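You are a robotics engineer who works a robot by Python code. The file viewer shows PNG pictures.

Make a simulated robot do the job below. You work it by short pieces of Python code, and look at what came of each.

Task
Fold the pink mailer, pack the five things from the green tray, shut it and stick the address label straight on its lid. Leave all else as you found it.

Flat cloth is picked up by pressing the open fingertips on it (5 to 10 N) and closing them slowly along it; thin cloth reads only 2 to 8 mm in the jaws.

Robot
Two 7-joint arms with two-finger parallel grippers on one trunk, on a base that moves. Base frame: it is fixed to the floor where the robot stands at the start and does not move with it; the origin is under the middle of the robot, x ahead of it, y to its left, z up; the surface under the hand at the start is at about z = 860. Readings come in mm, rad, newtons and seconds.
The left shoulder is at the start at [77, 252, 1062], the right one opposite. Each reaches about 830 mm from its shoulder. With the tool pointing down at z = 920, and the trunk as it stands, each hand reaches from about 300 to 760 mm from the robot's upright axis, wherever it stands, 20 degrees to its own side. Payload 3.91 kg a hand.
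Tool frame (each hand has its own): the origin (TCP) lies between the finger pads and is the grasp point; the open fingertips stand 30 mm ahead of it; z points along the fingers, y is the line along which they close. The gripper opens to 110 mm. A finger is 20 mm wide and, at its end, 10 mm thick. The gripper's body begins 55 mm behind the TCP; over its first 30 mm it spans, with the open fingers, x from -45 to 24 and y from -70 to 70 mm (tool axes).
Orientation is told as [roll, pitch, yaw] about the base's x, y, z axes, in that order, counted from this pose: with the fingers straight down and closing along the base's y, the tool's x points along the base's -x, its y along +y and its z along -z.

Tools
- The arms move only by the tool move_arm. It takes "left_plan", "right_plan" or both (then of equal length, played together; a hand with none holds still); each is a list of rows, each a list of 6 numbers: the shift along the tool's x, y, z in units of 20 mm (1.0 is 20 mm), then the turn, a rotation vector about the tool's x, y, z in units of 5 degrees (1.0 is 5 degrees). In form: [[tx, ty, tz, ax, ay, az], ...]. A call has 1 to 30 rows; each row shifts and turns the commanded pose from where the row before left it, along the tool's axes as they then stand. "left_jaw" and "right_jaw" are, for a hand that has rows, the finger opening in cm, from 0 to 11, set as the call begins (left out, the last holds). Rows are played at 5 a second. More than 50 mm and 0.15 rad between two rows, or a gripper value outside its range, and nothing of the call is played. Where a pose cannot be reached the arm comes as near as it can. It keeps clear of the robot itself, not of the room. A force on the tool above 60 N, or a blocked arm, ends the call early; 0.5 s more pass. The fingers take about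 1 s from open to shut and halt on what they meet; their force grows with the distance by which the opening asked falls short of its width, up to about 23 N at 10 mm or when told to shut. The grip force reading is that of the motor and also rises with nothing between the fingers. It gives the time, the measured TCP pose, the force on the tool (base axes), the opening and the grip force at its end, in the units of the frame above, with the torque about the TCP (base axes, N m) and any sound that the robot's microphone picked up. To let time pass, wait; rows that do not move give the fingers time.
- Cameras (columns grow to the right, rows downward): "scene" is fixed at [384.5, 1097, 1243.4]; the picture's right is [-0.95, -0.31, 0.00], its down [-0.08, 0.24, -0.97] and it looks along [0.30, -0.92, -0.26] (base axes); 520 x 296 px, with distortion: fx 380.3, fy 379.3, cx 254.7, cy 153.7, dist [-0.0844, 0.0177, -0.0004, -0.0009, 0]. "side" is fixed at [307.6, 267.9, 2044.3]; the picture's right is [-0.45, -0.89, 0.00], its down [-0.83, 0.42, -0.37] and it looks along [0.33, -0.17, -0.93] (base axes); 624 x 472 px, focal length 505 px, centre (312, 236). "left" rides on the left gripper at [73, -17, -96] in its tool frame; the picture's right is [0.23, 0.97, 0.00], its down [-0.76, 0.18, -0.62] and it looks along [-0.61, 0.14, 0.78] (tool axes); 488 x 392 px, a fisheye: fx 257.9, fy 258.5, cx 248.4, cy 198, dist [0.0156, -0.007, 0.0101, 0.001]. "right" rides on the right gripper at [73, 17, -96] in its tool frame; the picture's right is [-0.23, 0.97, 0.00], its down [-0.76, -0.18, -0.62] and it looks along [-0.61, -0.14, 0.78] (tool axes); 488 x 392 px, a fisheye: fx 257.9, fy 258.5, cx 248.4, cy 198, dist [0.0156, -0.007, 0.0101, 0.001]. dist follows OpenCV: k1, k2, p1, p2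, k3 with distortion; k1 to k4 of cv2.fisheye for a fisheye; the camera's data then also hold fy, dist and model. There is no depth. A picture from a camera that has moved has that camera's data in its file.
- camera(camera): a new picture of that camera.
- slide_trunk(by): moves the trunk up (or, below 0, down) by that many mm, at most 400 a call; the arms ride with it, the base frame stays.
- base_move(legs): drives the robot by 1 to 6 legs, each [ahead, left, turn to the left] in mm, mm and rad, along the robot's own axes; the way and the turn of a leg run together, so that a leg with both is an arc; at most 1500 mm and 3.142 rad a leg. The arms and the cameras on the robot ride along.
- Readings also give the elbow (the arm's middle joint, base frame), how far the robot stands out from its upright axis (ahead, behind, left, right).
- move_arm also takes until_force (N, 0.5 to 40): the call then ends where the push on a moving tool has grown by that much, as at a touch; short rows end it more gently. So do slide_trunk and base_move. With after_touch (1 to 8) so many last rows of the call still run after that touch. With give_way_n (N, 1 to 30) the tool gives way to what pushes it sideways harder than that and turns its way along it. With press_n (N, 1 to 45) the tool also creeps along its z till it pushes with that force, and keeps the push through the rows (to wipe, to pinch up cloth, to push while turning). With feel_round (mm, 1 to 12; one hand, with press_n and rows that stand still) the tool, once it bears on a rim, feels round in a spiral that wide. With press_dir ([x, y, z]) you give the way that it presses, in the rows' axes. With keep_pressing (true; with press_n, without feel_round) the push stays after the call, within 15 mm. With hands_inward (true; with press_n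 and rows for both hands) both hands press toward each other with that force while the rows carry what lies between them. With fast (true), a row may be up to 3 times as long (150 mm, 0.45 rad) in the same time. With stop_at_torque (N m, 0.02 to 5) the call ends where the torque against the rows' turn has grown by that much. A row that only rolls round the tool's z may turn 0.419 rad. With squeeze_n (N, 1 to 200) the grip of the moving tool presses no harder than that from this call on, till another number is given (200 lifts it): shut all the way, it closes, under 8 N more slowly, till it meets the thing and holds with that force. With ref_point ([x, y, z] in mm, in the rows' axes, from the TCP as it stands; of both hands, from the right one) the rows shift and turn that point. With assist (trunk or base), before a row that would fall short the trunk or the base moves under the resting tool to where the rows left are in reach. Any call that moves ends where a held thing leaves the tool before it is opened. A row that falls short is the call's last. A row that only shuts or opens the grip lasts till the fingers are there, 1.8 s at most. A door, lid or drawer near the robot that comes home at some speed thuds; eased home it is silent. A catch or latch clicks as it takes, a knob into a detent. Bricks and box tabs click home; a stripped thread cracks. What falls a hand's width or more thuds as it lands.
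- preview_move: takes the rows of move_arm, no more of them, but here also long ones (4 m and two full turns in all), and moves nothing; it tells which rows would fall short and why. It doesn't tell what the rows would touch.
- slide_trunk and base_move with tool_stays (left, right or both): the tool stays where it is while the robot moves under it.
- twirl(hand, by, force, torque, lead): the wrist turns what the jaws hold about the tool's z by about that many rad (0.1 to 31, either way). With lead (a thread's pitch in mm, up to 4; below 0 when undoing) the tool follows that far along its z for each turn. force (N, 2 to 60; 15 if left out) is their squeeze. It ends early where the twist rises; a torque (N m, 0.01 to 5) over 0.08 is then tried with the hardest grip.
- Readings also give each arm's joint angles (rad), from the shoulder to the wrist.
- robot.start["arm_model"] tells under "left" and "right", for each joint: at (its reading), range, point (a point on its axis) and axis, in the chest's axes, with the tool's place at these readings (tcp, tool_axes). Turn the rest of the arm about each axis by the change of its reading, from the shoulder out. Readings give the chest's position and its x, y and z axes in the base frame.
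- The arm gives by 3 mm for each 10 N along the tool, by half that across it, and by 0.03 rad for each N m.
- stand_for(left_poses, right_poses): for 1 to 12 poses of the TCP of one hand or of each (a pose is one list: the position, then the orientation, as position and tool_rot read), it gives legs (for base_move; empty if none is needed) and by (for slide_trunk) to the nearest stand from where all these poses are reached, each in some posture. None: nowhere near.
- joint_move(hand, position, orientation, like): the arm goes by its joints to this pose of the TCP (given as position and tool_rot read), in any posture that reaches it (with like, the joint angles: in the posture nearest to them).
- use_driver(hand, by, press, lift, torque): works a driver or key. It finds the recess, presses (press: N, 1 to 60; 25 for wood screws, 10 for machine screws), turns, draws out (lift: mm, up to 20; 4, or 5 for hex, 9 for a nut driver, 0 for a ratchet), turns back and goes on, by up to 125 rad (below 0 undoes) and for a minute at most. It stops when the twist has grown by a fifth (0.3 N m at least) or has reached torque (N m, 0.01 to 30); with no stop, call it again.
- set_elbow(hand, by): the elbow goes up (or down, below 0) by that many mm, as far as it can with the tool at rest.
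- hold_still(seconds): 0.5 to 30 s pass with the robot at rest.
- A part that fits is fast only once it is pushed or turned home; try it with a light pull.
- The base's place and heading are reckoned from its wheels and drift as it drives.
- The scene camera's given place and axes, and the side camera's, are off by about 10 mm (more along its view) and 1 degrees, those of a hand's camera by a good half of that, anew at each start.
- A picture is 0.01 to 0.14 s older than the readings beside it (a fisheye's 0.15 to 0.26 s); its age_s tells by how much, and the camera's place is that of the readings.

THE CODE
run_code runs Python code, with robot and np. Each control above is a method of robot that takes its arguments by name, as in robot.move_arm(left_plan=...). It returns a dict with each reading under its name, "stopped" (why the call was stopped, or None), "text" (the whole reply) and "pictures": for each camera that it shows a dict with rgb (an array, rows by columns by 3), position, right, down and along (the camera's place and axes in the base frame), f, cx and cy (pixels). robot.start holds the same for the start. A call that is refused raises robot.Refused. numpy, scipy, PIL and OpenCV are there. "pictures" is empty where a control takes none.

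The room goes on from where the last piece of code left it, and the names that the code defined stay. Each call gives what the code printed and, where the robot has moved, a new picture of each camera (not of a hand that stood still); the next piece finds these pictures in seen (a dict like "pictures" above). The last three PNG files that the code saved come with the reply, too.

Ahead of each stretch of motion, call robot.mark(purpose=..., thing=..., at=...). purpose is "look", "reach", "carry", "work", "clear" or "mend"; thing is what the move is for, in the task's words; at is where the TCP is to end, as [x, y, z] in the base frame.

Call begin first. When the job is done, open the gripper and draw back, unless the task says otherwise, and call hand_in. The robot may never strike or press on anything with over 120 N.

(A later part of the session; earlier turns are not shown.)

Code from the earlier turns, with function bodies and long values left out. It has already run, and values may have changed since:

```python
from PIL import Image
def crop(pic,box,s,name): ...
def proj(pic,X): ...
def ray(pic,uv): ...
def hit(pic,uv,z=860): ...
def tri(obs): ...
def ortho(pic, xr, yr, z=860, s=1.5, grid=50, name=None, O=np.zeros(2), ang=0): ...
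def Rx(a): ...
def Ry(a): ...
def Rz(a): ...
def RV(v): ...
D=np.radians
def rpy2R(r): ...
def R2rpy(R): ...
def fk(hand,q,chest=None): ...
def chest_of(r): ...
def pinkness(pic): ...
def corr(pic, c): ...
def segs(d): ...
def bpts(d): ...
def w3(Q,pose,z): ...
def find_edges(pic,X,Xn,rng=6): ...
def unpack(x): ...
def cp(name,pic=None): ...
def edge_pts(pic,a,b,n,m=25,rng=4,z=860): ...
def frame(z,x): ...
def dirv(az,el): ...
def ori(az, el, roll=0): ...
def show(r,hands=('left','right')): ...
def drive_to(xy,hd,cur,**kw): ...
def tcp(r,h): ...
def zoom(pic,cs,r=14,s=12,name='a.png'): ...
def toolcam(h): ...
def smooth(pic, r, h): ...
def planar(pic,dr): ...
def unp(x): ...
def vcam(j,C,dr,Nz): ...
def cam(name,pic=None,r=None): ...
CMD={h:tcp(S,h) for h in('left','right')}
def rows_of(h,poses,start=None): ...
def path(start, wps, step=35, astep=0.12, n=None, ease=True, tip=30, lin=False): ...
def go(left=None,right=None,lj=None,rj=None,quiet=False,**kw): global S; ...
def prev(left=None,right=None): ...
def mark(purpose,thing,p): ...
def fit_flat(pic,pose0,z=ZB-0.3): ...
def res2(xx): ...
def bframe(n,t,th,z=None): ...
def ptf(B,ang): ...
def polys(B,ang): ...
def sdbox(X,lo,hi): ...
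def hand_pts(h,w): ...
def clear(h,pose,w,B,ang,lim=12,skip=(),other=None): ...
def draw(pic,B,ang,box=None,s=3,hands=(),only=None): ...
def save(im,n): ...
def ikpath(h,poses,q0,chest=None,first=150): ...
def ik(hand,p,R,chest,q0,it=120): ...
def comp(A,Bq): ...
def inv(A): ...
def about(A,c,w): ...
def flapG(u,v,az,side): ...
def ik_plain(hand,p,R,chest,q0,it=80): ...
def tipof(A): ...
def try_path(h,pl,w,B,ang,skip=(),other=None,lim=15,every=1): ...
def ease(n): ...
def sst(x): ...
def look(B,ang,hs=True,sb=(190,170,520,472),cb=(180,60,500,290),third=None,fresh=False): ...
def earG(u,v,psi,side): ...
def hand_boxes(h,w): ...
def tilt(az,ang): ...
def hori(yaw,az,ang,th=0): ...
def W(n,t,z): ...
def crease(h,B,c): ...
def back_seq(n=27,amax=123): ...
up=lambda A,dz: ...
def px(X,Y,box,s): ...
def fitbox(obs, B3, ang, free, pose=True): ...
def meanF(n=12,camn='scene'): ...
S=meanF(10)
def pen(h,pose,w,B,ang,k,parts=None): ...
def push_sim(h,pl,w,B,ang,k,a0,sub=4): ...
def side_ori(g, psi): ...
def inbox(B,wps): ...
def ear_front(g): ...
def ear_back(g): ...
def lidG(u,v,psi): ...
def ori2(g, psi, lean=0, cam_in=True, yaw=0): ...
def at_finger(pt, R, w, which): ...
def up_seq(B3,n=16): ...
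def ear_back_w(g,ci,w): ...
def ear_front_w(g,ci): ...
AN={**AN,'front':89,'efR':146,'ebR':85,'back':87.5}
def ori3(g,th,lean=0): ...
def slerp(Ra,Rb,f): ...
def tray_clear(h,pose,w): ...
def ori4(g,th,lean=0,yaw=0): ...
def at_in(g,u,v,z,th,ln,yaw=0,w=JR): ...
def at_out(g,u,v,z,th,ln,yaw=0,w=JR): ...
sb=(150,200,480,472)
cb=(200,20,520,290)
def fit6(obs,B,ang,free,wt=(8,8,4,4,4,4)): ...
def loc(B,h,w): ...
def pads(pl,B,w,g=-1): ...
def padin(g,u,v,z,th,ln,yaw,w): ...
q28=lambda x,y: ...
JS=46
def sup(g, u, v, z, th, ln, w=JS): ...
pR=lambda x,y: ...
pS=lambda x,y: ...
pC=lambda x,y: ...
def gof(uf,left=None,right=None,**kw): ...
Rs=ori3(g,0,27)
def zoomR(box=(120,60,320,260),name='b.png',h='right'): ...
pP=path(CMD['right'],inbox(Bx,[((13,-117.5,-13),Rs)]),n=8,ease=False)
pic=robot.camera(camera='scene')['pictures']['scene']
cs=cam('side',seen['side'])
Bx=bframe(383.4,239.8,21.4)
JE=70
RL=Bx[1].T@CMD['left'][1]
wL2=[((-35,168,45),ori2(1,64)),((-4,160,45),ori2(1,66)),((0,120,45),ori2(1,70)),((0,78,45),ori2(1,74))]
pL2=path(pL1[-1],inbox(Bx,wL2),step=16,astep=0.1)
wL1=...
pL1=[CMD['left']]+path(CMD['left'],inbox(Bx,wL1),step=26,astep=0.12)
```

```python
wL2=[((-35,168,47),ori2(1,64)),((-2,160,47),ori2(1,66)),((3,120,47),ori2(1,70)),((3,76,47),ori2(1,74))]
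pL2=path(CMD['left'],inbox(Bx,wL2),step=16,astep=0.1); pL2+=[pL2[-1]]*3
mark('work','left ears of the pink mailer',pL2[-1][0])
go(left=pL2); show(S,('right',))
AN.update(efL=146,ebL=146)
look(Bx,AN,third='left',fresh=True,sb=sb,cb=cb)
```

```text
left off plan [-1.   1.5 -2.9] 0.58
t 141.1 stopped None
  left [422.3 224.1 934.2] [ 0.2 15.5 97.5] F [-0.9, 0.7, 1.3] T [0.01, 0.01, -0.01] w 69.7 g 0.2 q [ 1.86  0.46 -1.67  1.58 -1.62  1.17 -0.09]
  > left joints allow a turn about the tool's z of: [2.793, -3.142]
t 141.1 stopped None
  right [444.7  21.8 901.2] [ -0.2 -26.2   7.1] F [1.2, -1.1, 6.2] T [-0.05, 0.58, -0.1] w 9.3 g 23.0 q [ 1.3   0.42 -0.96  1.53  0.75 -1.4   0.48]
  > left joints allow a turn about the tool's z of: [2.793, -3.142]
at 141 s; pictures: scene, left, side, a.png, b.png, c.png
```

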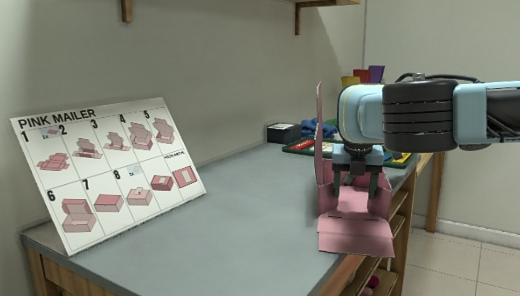

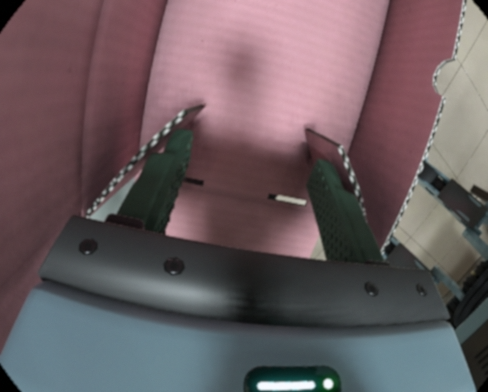

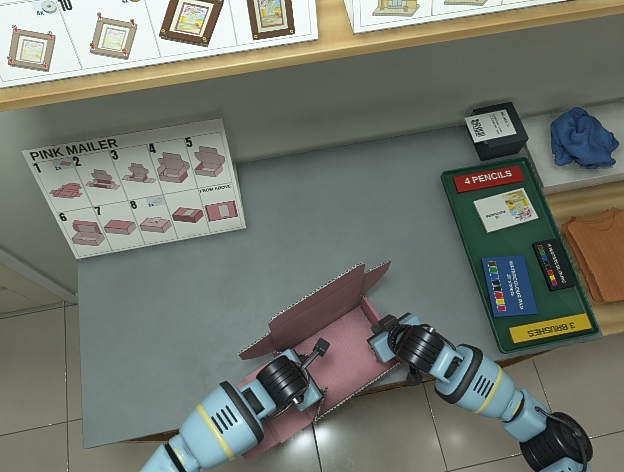

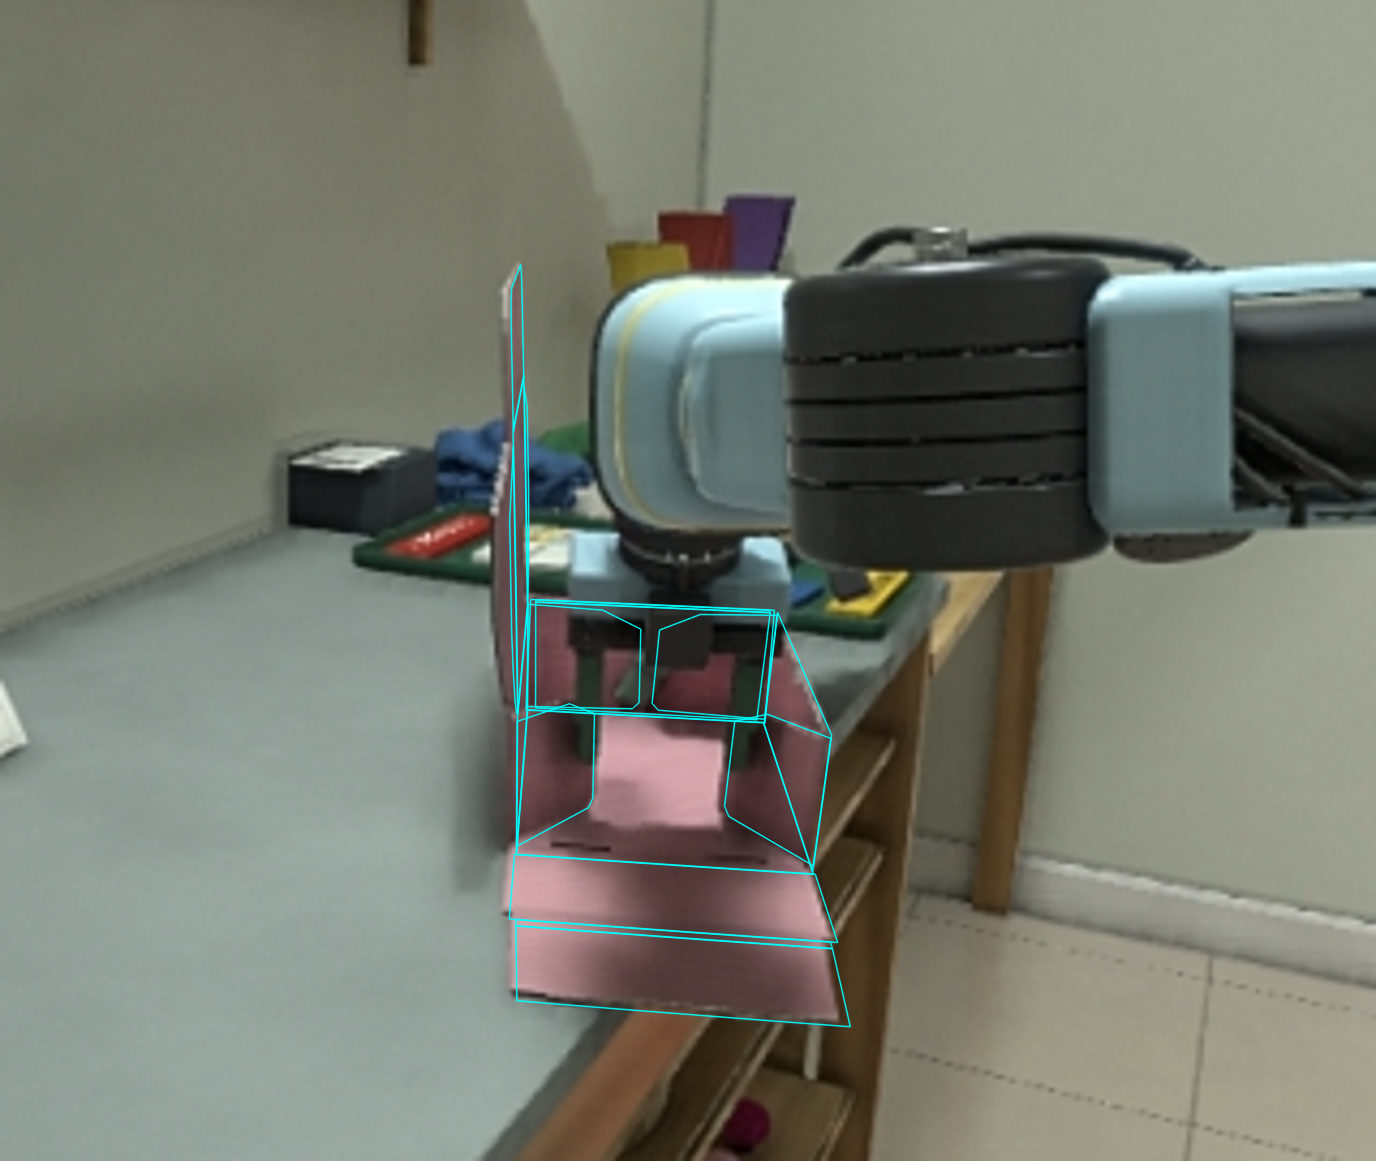

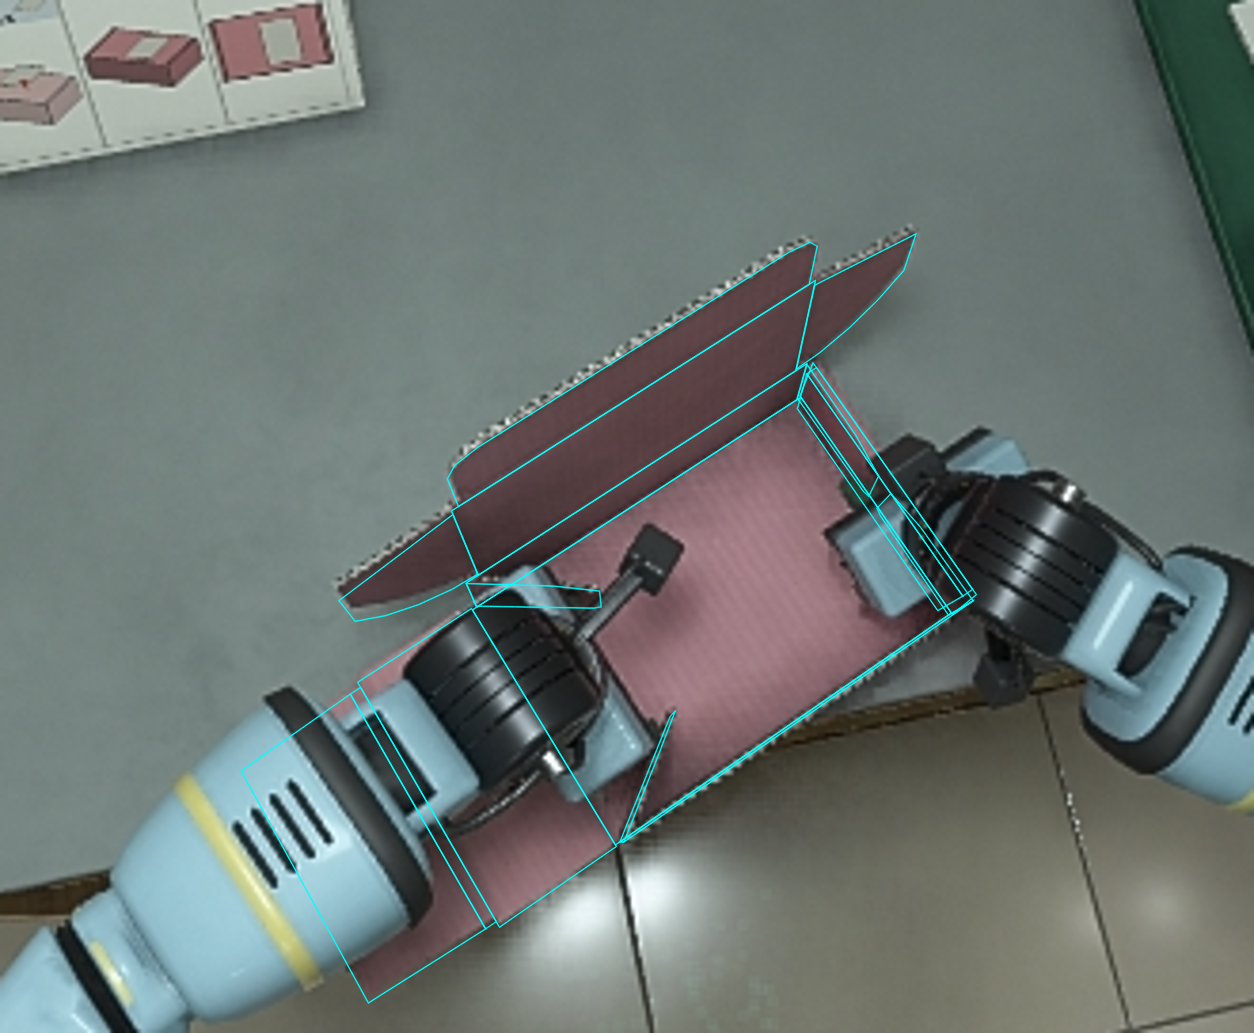

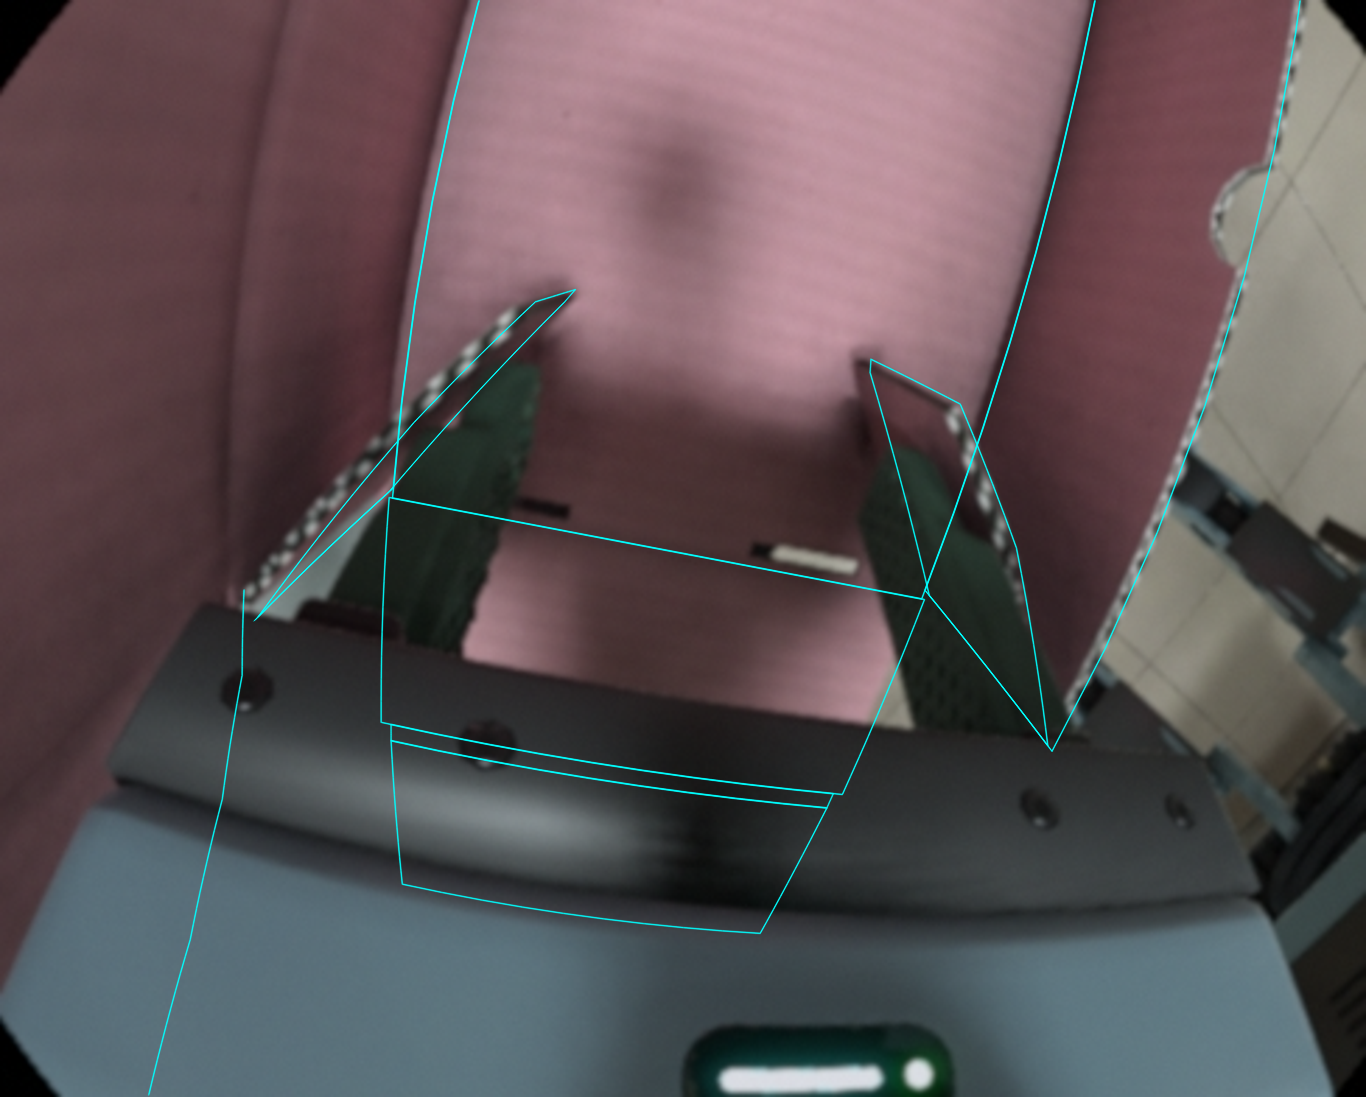

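```python
mark('work','left ears of the pink mailer',CMD['left'][0])
go(left=[CMD['left']]*3,lj=81)
g=1
Bl=(Bx[0]+Bx[1]@[2,0,0],Bx[1]@Rz(D(-0.6)))
Ra=ori2(1,74); Rb=ori3(1,45,24)
wM=[((3,125,48),Ra),((0,175,54),slerp(Ra,Rb,0.10)),((-10,245,58),slerp(Ra,Rb,0.5)),((-18,312,30),slerp(Ra,Rb,0.86)),at_in(1,-14,306,0,45,24,0,JS),at_in(1,-12,296,-13,45,24,0,JS)]
pM=path(CMD['left'],inbox(Bl,wM),step=28,astep=0.135)
try_path('left',pM,JS,Bl,{**AN,'efL':80,'ebL':80},lim=16,skip=(('efL','f'),('ebL','f')),other=('right',CMD['right'],9))
wN=[at_in(1,-10,271,-5,46,24,0,JS),at_in(1,-4,260,40,50,24,0,JS),at_in(1,6,230,93,50,24,0,JS),at_in(1,14,186,112,49,24,0,JS)]
pN=path(pM[-1],inbox(Bl,wN),step=16,astep=0.1); print('--')
try_path('left',pN,JS,Bl,{**AN,'efL':80,'ebL':80},lim=16,skip=(('inL','f'),))
r=prev(left=pM+pN)
look(Bl,{**AN,'efL':150,'ebL':150},third='left',fresh=True,sb=sb,cb=cb)
```

```text
left off plan [-1.8  0.9 -3.7] 0.56
t 142.1 stopped None
  left [421.4 223.7 933.4] [ 0.1 15.5 97.5] F [0.1, 0.0, 1.9] T [0.0, 0.0, 0.02] w 80.3 g 0.0 q [ 1.86  0.46 -1.67  1.57 -1.62  1.17 -0.08]
  > left joints allow a turn about the tool's z of: [2.793, -3.142]
0 [356. 320. 908.] [ 1.8  0.5 -1.6  1.6 -1.6  1.2 -0.1] 0.0 0.82 [(12, 'dustL', 'body'), (13, 'lid', 'body')]
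1 [350. 339. 909.] [ 1.8  0.5 -1.6  1.6 -1.6  1.2 -0.1] 0.0 0.81 [(11, 'dustL', 'body'), (11, 'lid', 'body')]
2 [342. 363. 910.] [ 1.8  0.6 -1.6  1.7 -1.7  1.2 -0.1] 0.0 0.8 [(11, 'dustL', 'body')]
3 [331. 388. 913.] [ 1.8  0.7 -1.6  1.8 -1.7  1.2 -0.2] 0.0 0.71 []
4 [321. 408. 916.] [ 1.8  0.8 -1.6  1.9 -1.8  1.2 -0.2] 0.0 0.62 []
5 [314. 422. 917.] [ 1.8  0.9 -1.6  2.  -1.8  1.2 -0.3] 0.0 0.54 []
6 [307. 434. 918.] [ 1.7  0.9 -1.5  2.  -1.9  1.2 -0.4] 0.0 0.47 []
7 [301. 445. 919.] [ 1.7  1.  -1.5  2.1 -2.   1.1 -0.5] 0.0 0.4 []
8 [295. 456. 919.] [ 1.7  1.  -1.5  2.2 -2.1  1.1 -0.6] 0.0 0.34 []
9 [288. 468. 919.] [ 1.6  1.1 -1.5  2.2 -2.1  1.1 -0.7] 0.0 0.29 []
10 [280. 482. 917.] [ 1.5  1.2 -1.4  2.3 -2.2  1.  -0.8] 0.0 0.24 []
11 [272. 496. 912.] [ 1.4  1.3 -1.4  2.3 -2.2  0.9 -0.9] 0.0 0.21 []
12 [264. 510. 905.] [ 1.3  1.3 -1.3  2.3 -2.3  0.8 -1. ] 0.0 0.2 []
13 [259. 522. 896.] [ 1.2  1.4 -1.3  2.3 -2.4  0.7 -1.2] 0.0 0.21 []
14 [257. 531. 881.] [ 1.1  1.4 -1.2  2.3 -2.4  0.5 -1.3] 0.0 0.24 []
15 [256. 539. 853.] [ 0.9  1.4 -1.1  2.2 -2.5  0.4 -1.4] 0.0 0.32 []
16 [258. 538. 835.] [ 0.7  1.4 -1.   2.1 -2.5  0.4 -1.5] 0.0 0.37 [(15, 'inL', 'f-')]
17 [262. 531. 829.] [ 0.6  1.3 -0.8  2.1 -2.4  0.4 -1.6] 0.0 0.39 [(13, 'inL', 'f-')]
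--
0 [264. 526. 829.] [ 1.2  1.3 -1.5  2.1 -2.7  0.3 -1.2] 0.0 0.12 []
1 [269. 515. 832.] [ 0.9  1.3 -1.2  2.1 -2.6  0.4 -1.3] 0.0 0.25 []
2 [274. 507. 839.] [ 0.8  1.3 -1.   2.1 -2.5  0.4 -1.5] 0.0 0.35 []
3 [277. 504. 852.] [ 0.7  1.2 -0.8  2.2 -2.4  0.5 -1.6] 0.0 0.36 []
4 [280. 501. 869.] [ 0.6  1.2 -0.7  2.2 -2.4  0.5 -1.6] 0.0 0.34 []
5 [284. 498. 883.] [ 0.6  1.2 -0.7  2.2 -2.3  0.5 -1.7] 0.0 0.32 []
6 [288. 493. 898.] [ 0.6  1.2 -0.6  2.2 -2.3  0.6 -1.7] 0.0 0.31 []
7 [293. 488. 912.] [ 0.6  1.2 -0.6  2.2 -2.2  0.7 -1.7] 0.0 0.29 []
8 [298. 481. 924.] [ 0.6  1.1 -0.5  2.2 -2.2  0.7 -1.7] 0.0 0.28 []
9 [304. 473. 934.] [ 0.7  1.1 -0.5  2.2 -2.2  0.8 -1.7] 0.0 0.28 []
10 [310. 464. 941.] [ 0.7  1.1 -0.6  2.2 -2.2  0.8 -1.7] 0.0 0.28 []
11 [317. 452. 948.] [ 0.8  1.  -0.6  2.2 -2.2  0.9 -1.7] 0.0 0.29 []
12 [323. 441. 951.] [ 0.8  1.  -0.6  2.2 -2.3  0.9 -1.6] 0.0 0.3 []
13 [326. 437. 952.] [ 0.9  1.  -0.7  2.2 -2.3  0.9 -1.6] 0.0 0.31 []
every row is in reach
at 142 s; pictures: scene, left, side, a.png, b.png, c.png
```

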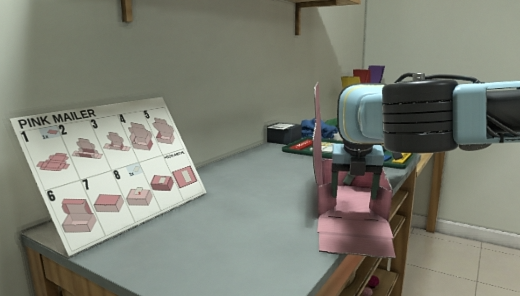

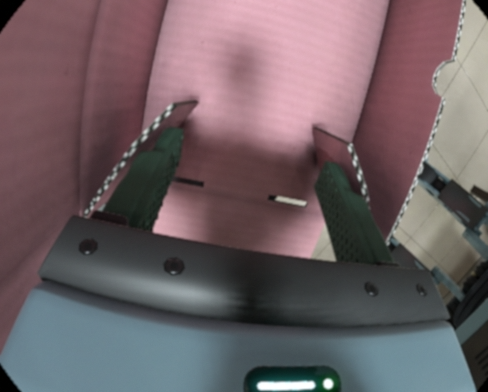

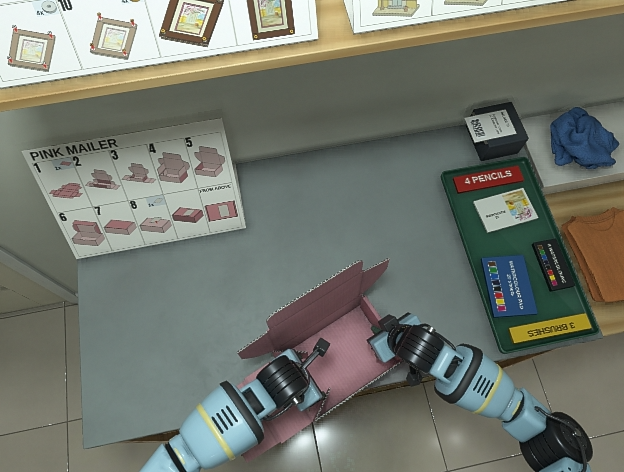

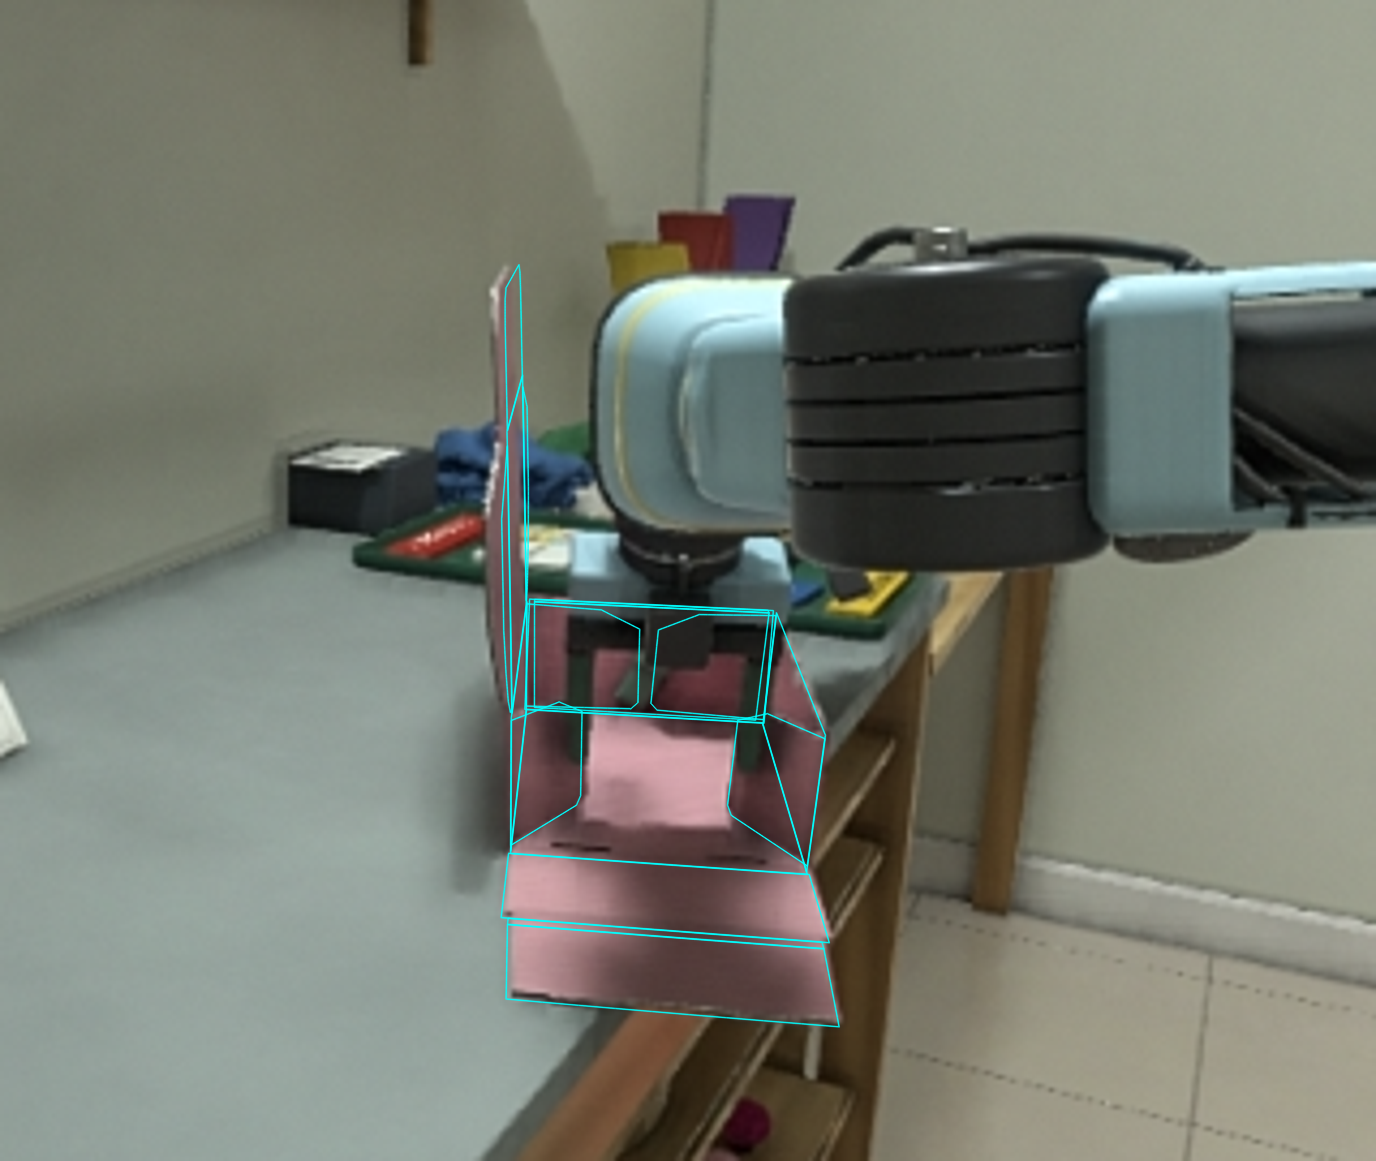

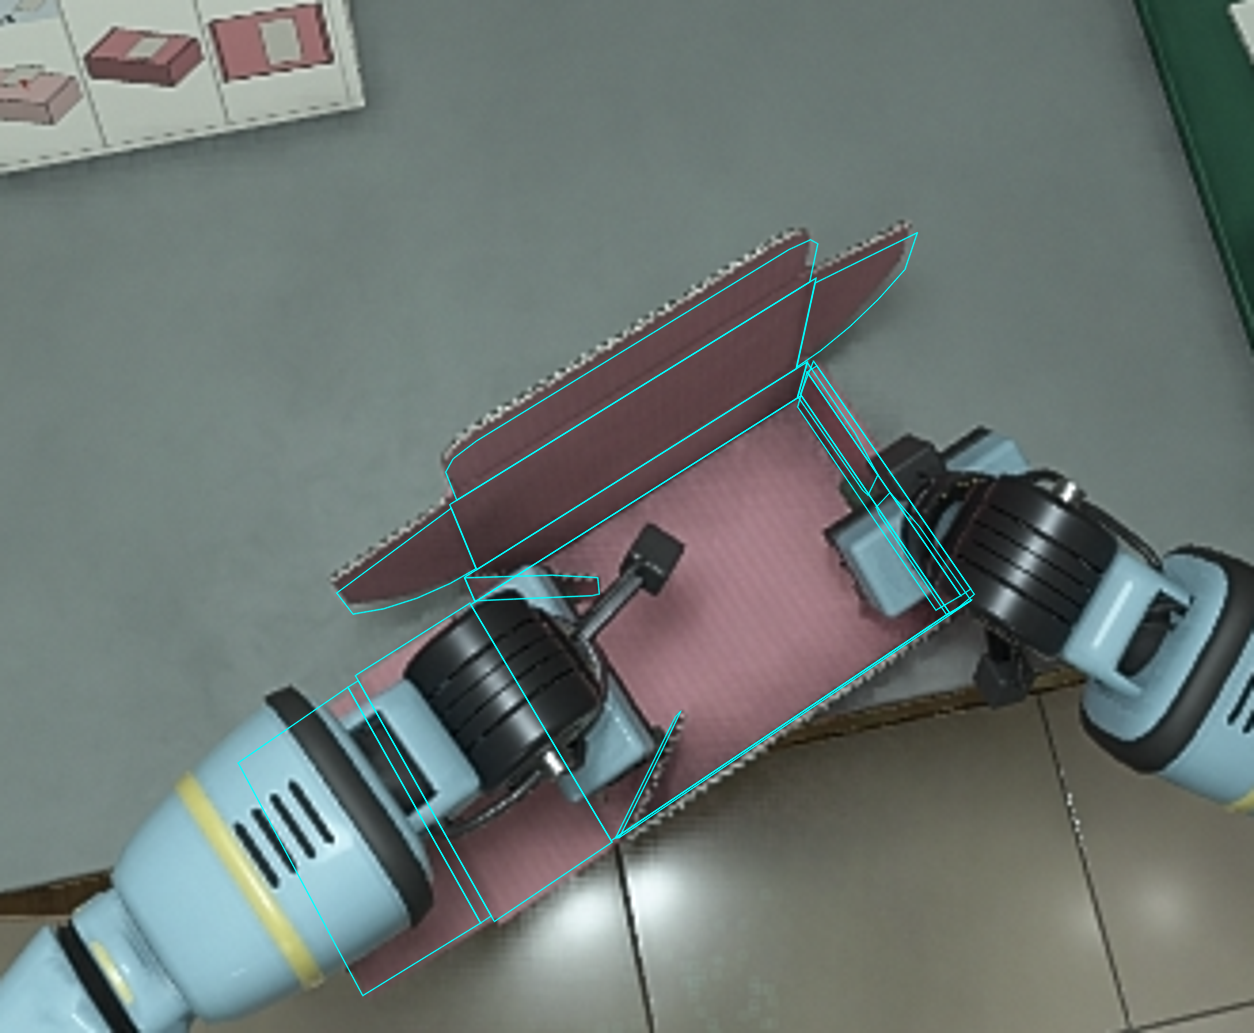

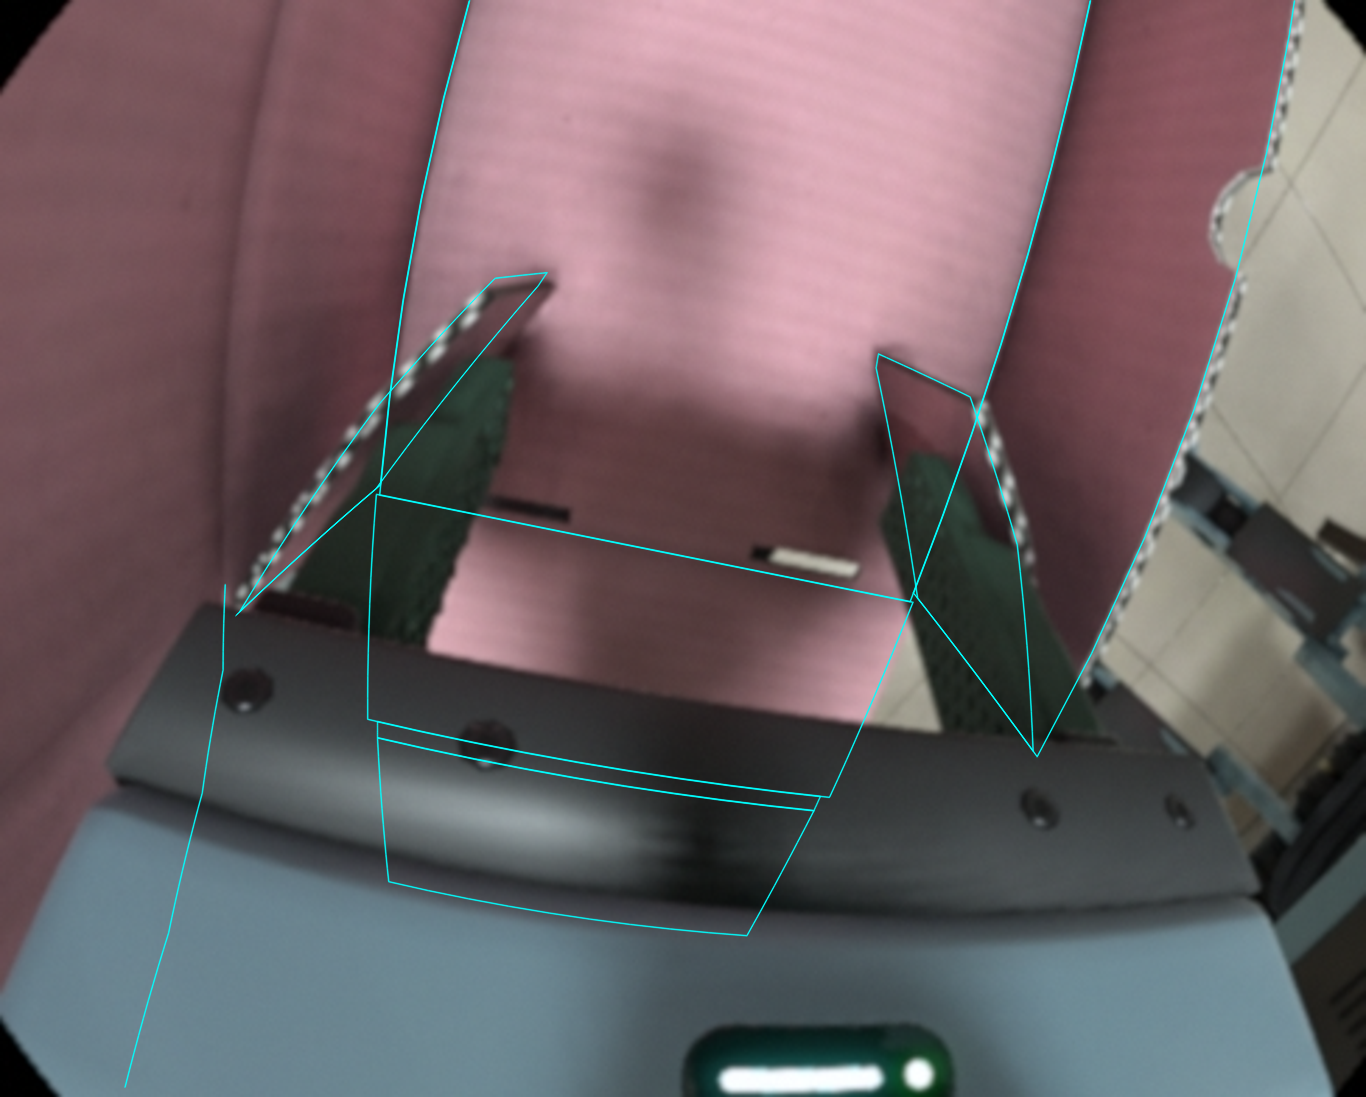

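```python
print(len(pM),len(pN),JS,g)
show(S,['left','right'])
```

```text
18 14 46 1
t 142.1 stopped None
  left [421.4 223.7 933.4] [ 0.1 15.5 97.5] F [0.1, 0.0, 1.9] T [0.0, 0.0, 0.02] w 80.3 g 0.0 q [ 1.86  0.46 -1.67  1.57 -1.62  1.17 -0.08]
  right [444.7  22.  901.1] [ -0.1 -26.1   7.3] F [0.1, -0.5, 5.8] T [-0.08, 0.57, -0.02] w 9.3 g 22.6 q [ 1.3   0.42 -0.96  1.53  0.75 -1.4   0.47]
  > left joints allow a turn about the tool's z of: [2.793, -3.142]
at 142 s; pictures: none, as the robot has not moved
```

```python
print(AN)
pads(pM,Bx,JS,1); print(); pads(pN,Bx,JS,1)
look(Bx,AN,third='left',fresh=True,sb=sb,cb=cb)
```

```text
{'front': 88, 'back': 88, 'efR': 90, 'efL': 146, 'ebL': 146, 'ebR': 90, 'outR': 90, 'spR': 88, 'inR': 92, 'lid': -1}
   out [-19.  85.  47.] in [27. 85. 47.]
   out [-18. 104.  47.] in [ 28. 104.  47.]
   out [-17. 130.  48.] in [ 29. 129.  49.]
   out [-18. 159.  50.] in [ 28. 155.  53.]
   out [-19. 182.  51.] in [ 26. 176.  57.]
   out [-20. 201.  51.] in [ 24. 190.  60.]
   out [-21. 216.  50.] in [ 21. 202.  63.]
   out [-22. 230.  49.] in [ 17. 212.  66.]
   out [-22. 244.  48.] in [ 14. 223.  68.]
   out [-22. 259.  47.] in [ 10. 235.  69.]
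   out [-22. 276.  43.] in [  6. 249.  69.]
   out [-22. 294.  37.] in [  1. 265.  65.]
   out [-21. 310.  29.] in [ -4. 280.  59.]
   out [-19. 324.  19.] in [ -7. 292.  50.]
   out [-15. 334.   4.] in [ -8. 301.  36.]
   out [-11. 341. -24.] in [ -9. 309.   8.]
   out [ -8. 339. -42.] in [ -8. 307. -10.]
   out [ -7. 332. -49.] in [ -7. 300. -17.]

   out [ -6. 326. -49.] in [ -7. 293. -16.]
   out [ -6. 314. -46.] in [ -6. 282. -13.]
   out [ -4. 304. -39.] in [ -5. 273.  -6.]
   out [ -2. 300. -26.] in [ -3. 269.   8.]
   out [ -0. 296. -10.] in [ -1. 266.  25.]
   out [  2. 291.   5.] in [  1. 262.  40.]
   out [  4. 286.  19.] in [  4. 256.  54.]
   out [  6. 279.  33.] in [  6. 249.  68.]
   out [  9. 271.  46.] in [  8. 241.  81.]
   out [ 11. 261.  55.] in [ 11. 232.  90.]
   out [ 13. 250.  63.] in [ 13. 220.  98.]
   out [ 16. 236.  69.] in [ 15. 206. 104.]
   out [ 17. 225.  72.] in [ 17. 195. 107.]
   out [ 18. 219.  74.] in [ 18. 189. 108.]
at 142 s; pictures: a.png, b.png, c.png
```

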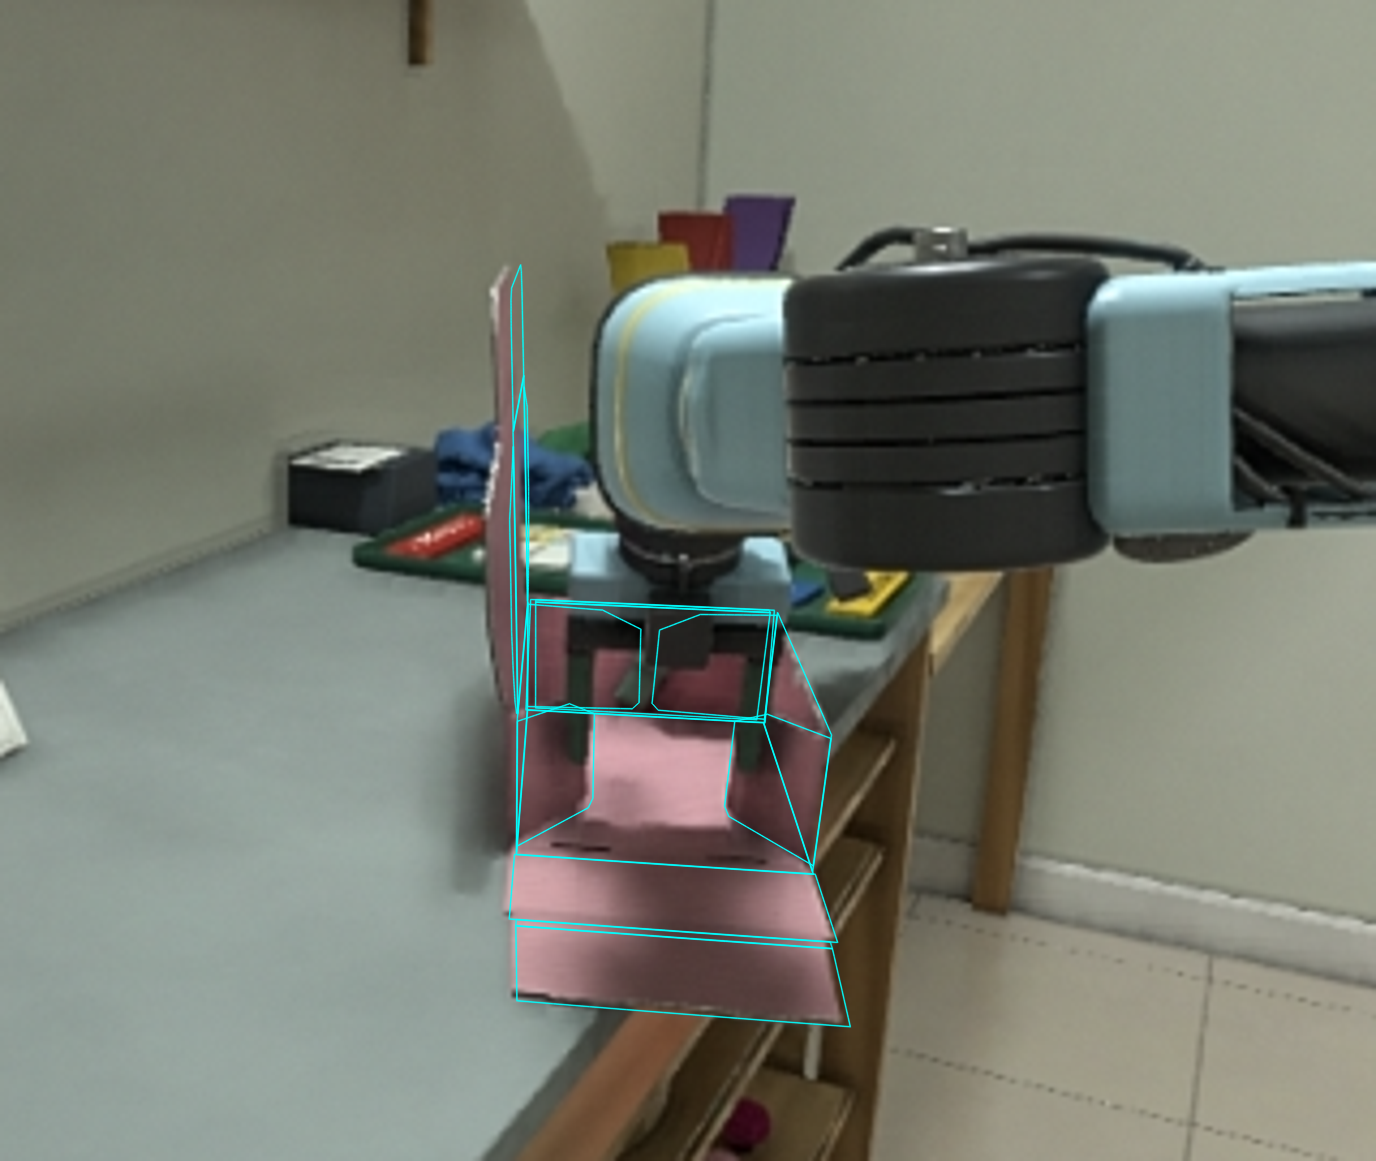

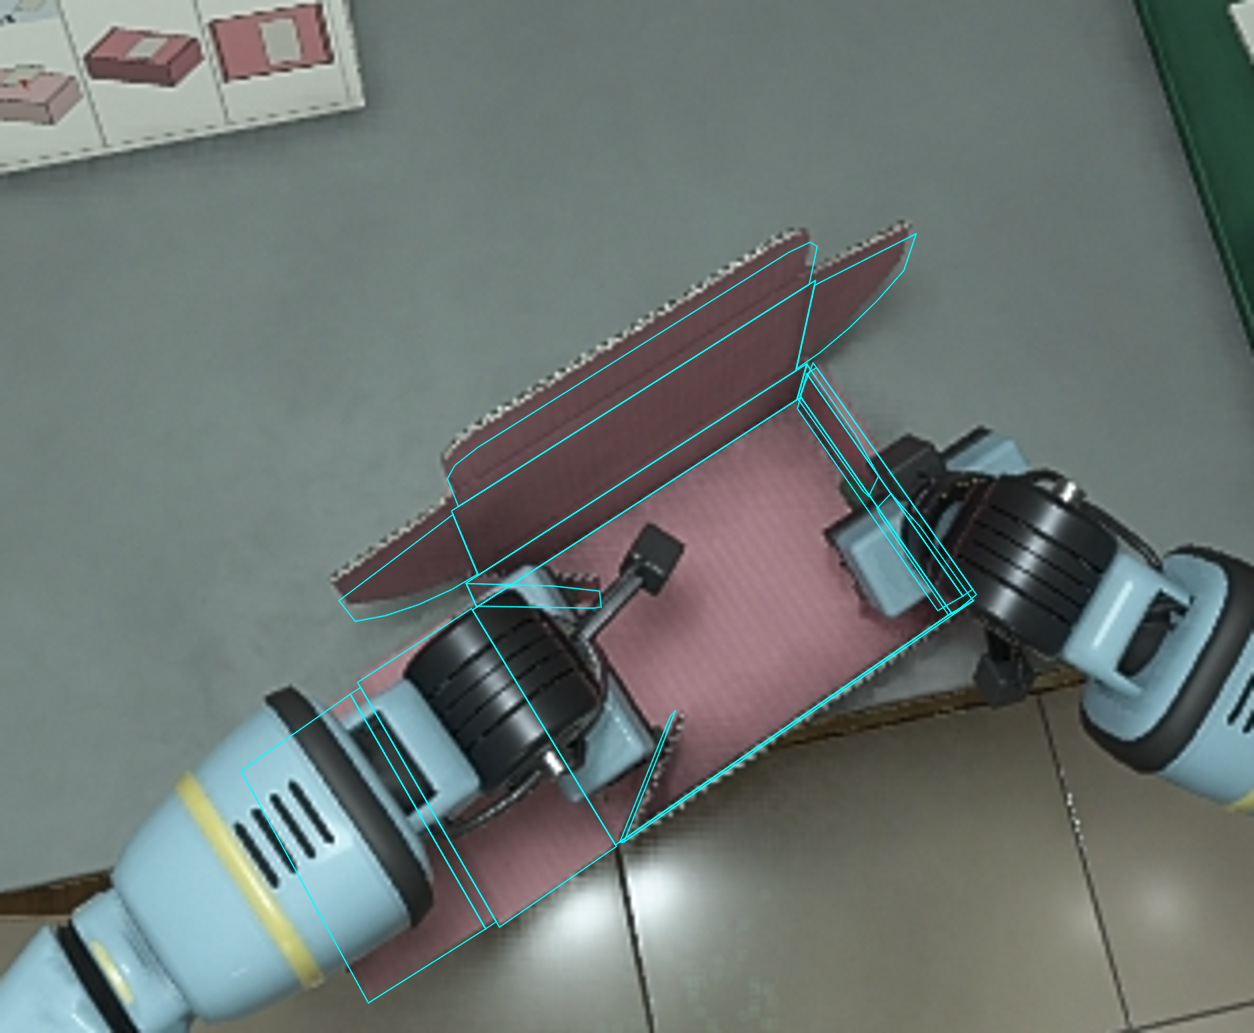

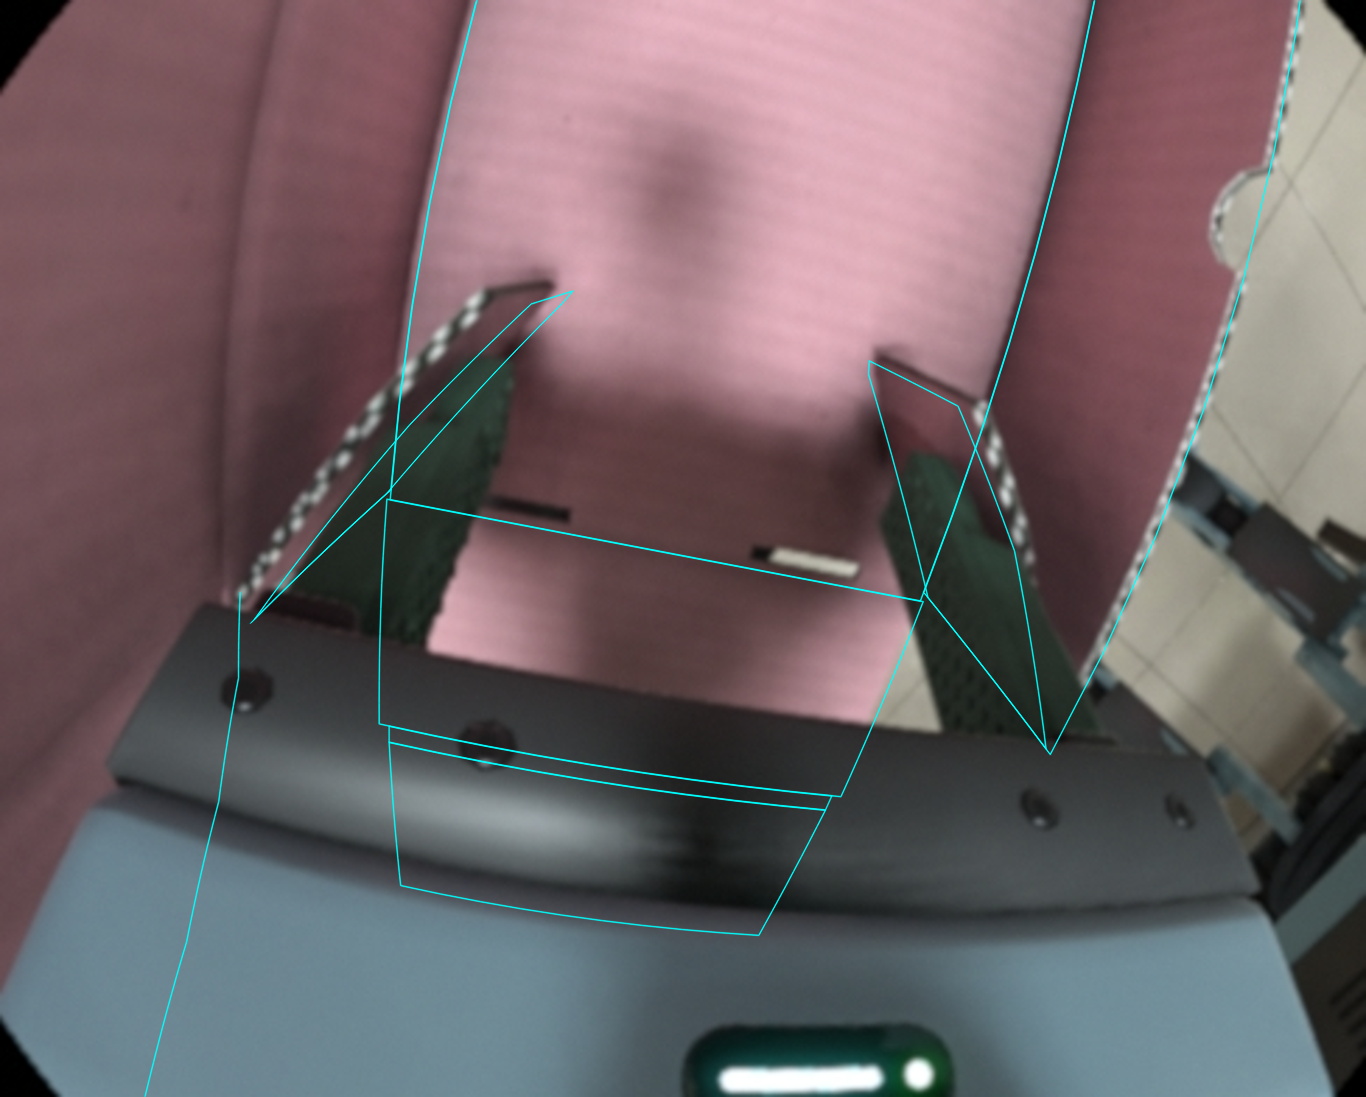

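```python
mark('reach','left side wall of the pink mailer',pM[-1][0])
go(left=pM,lj=JS)
loc(Bx,'left',JS)
AN.update(efL=80,ebL=80)
look(Bx,AN,third='left',fresh=True,sb=sb,cb=cb)
```

```text
left off plan [-1.5  0.2 -1.6] 0.78
t 146.1 stopped None
  left [368.5 469.4 846.3] [-46.8 -16.5  23.9] F [0.3, 0.4, -0.3] T [-0.02, -0.04, -0.04] w 45.9 g 0.0 q [ 1.49  1.35 -1.84  2.13 -2.88  0.3  -0.99]
  > left joints allow a turn about the tool's z of: [1.92, -5.934]
left tip [ -8.2 316.9 -34.7] pads [ -8.2 300.4 -18.6] [ -8.1 333.3 -50.8] z [ 0.4  -0.64 -0.66]
at 146 s; pictures: scene, left, side, a.png, b.png, c.png
```

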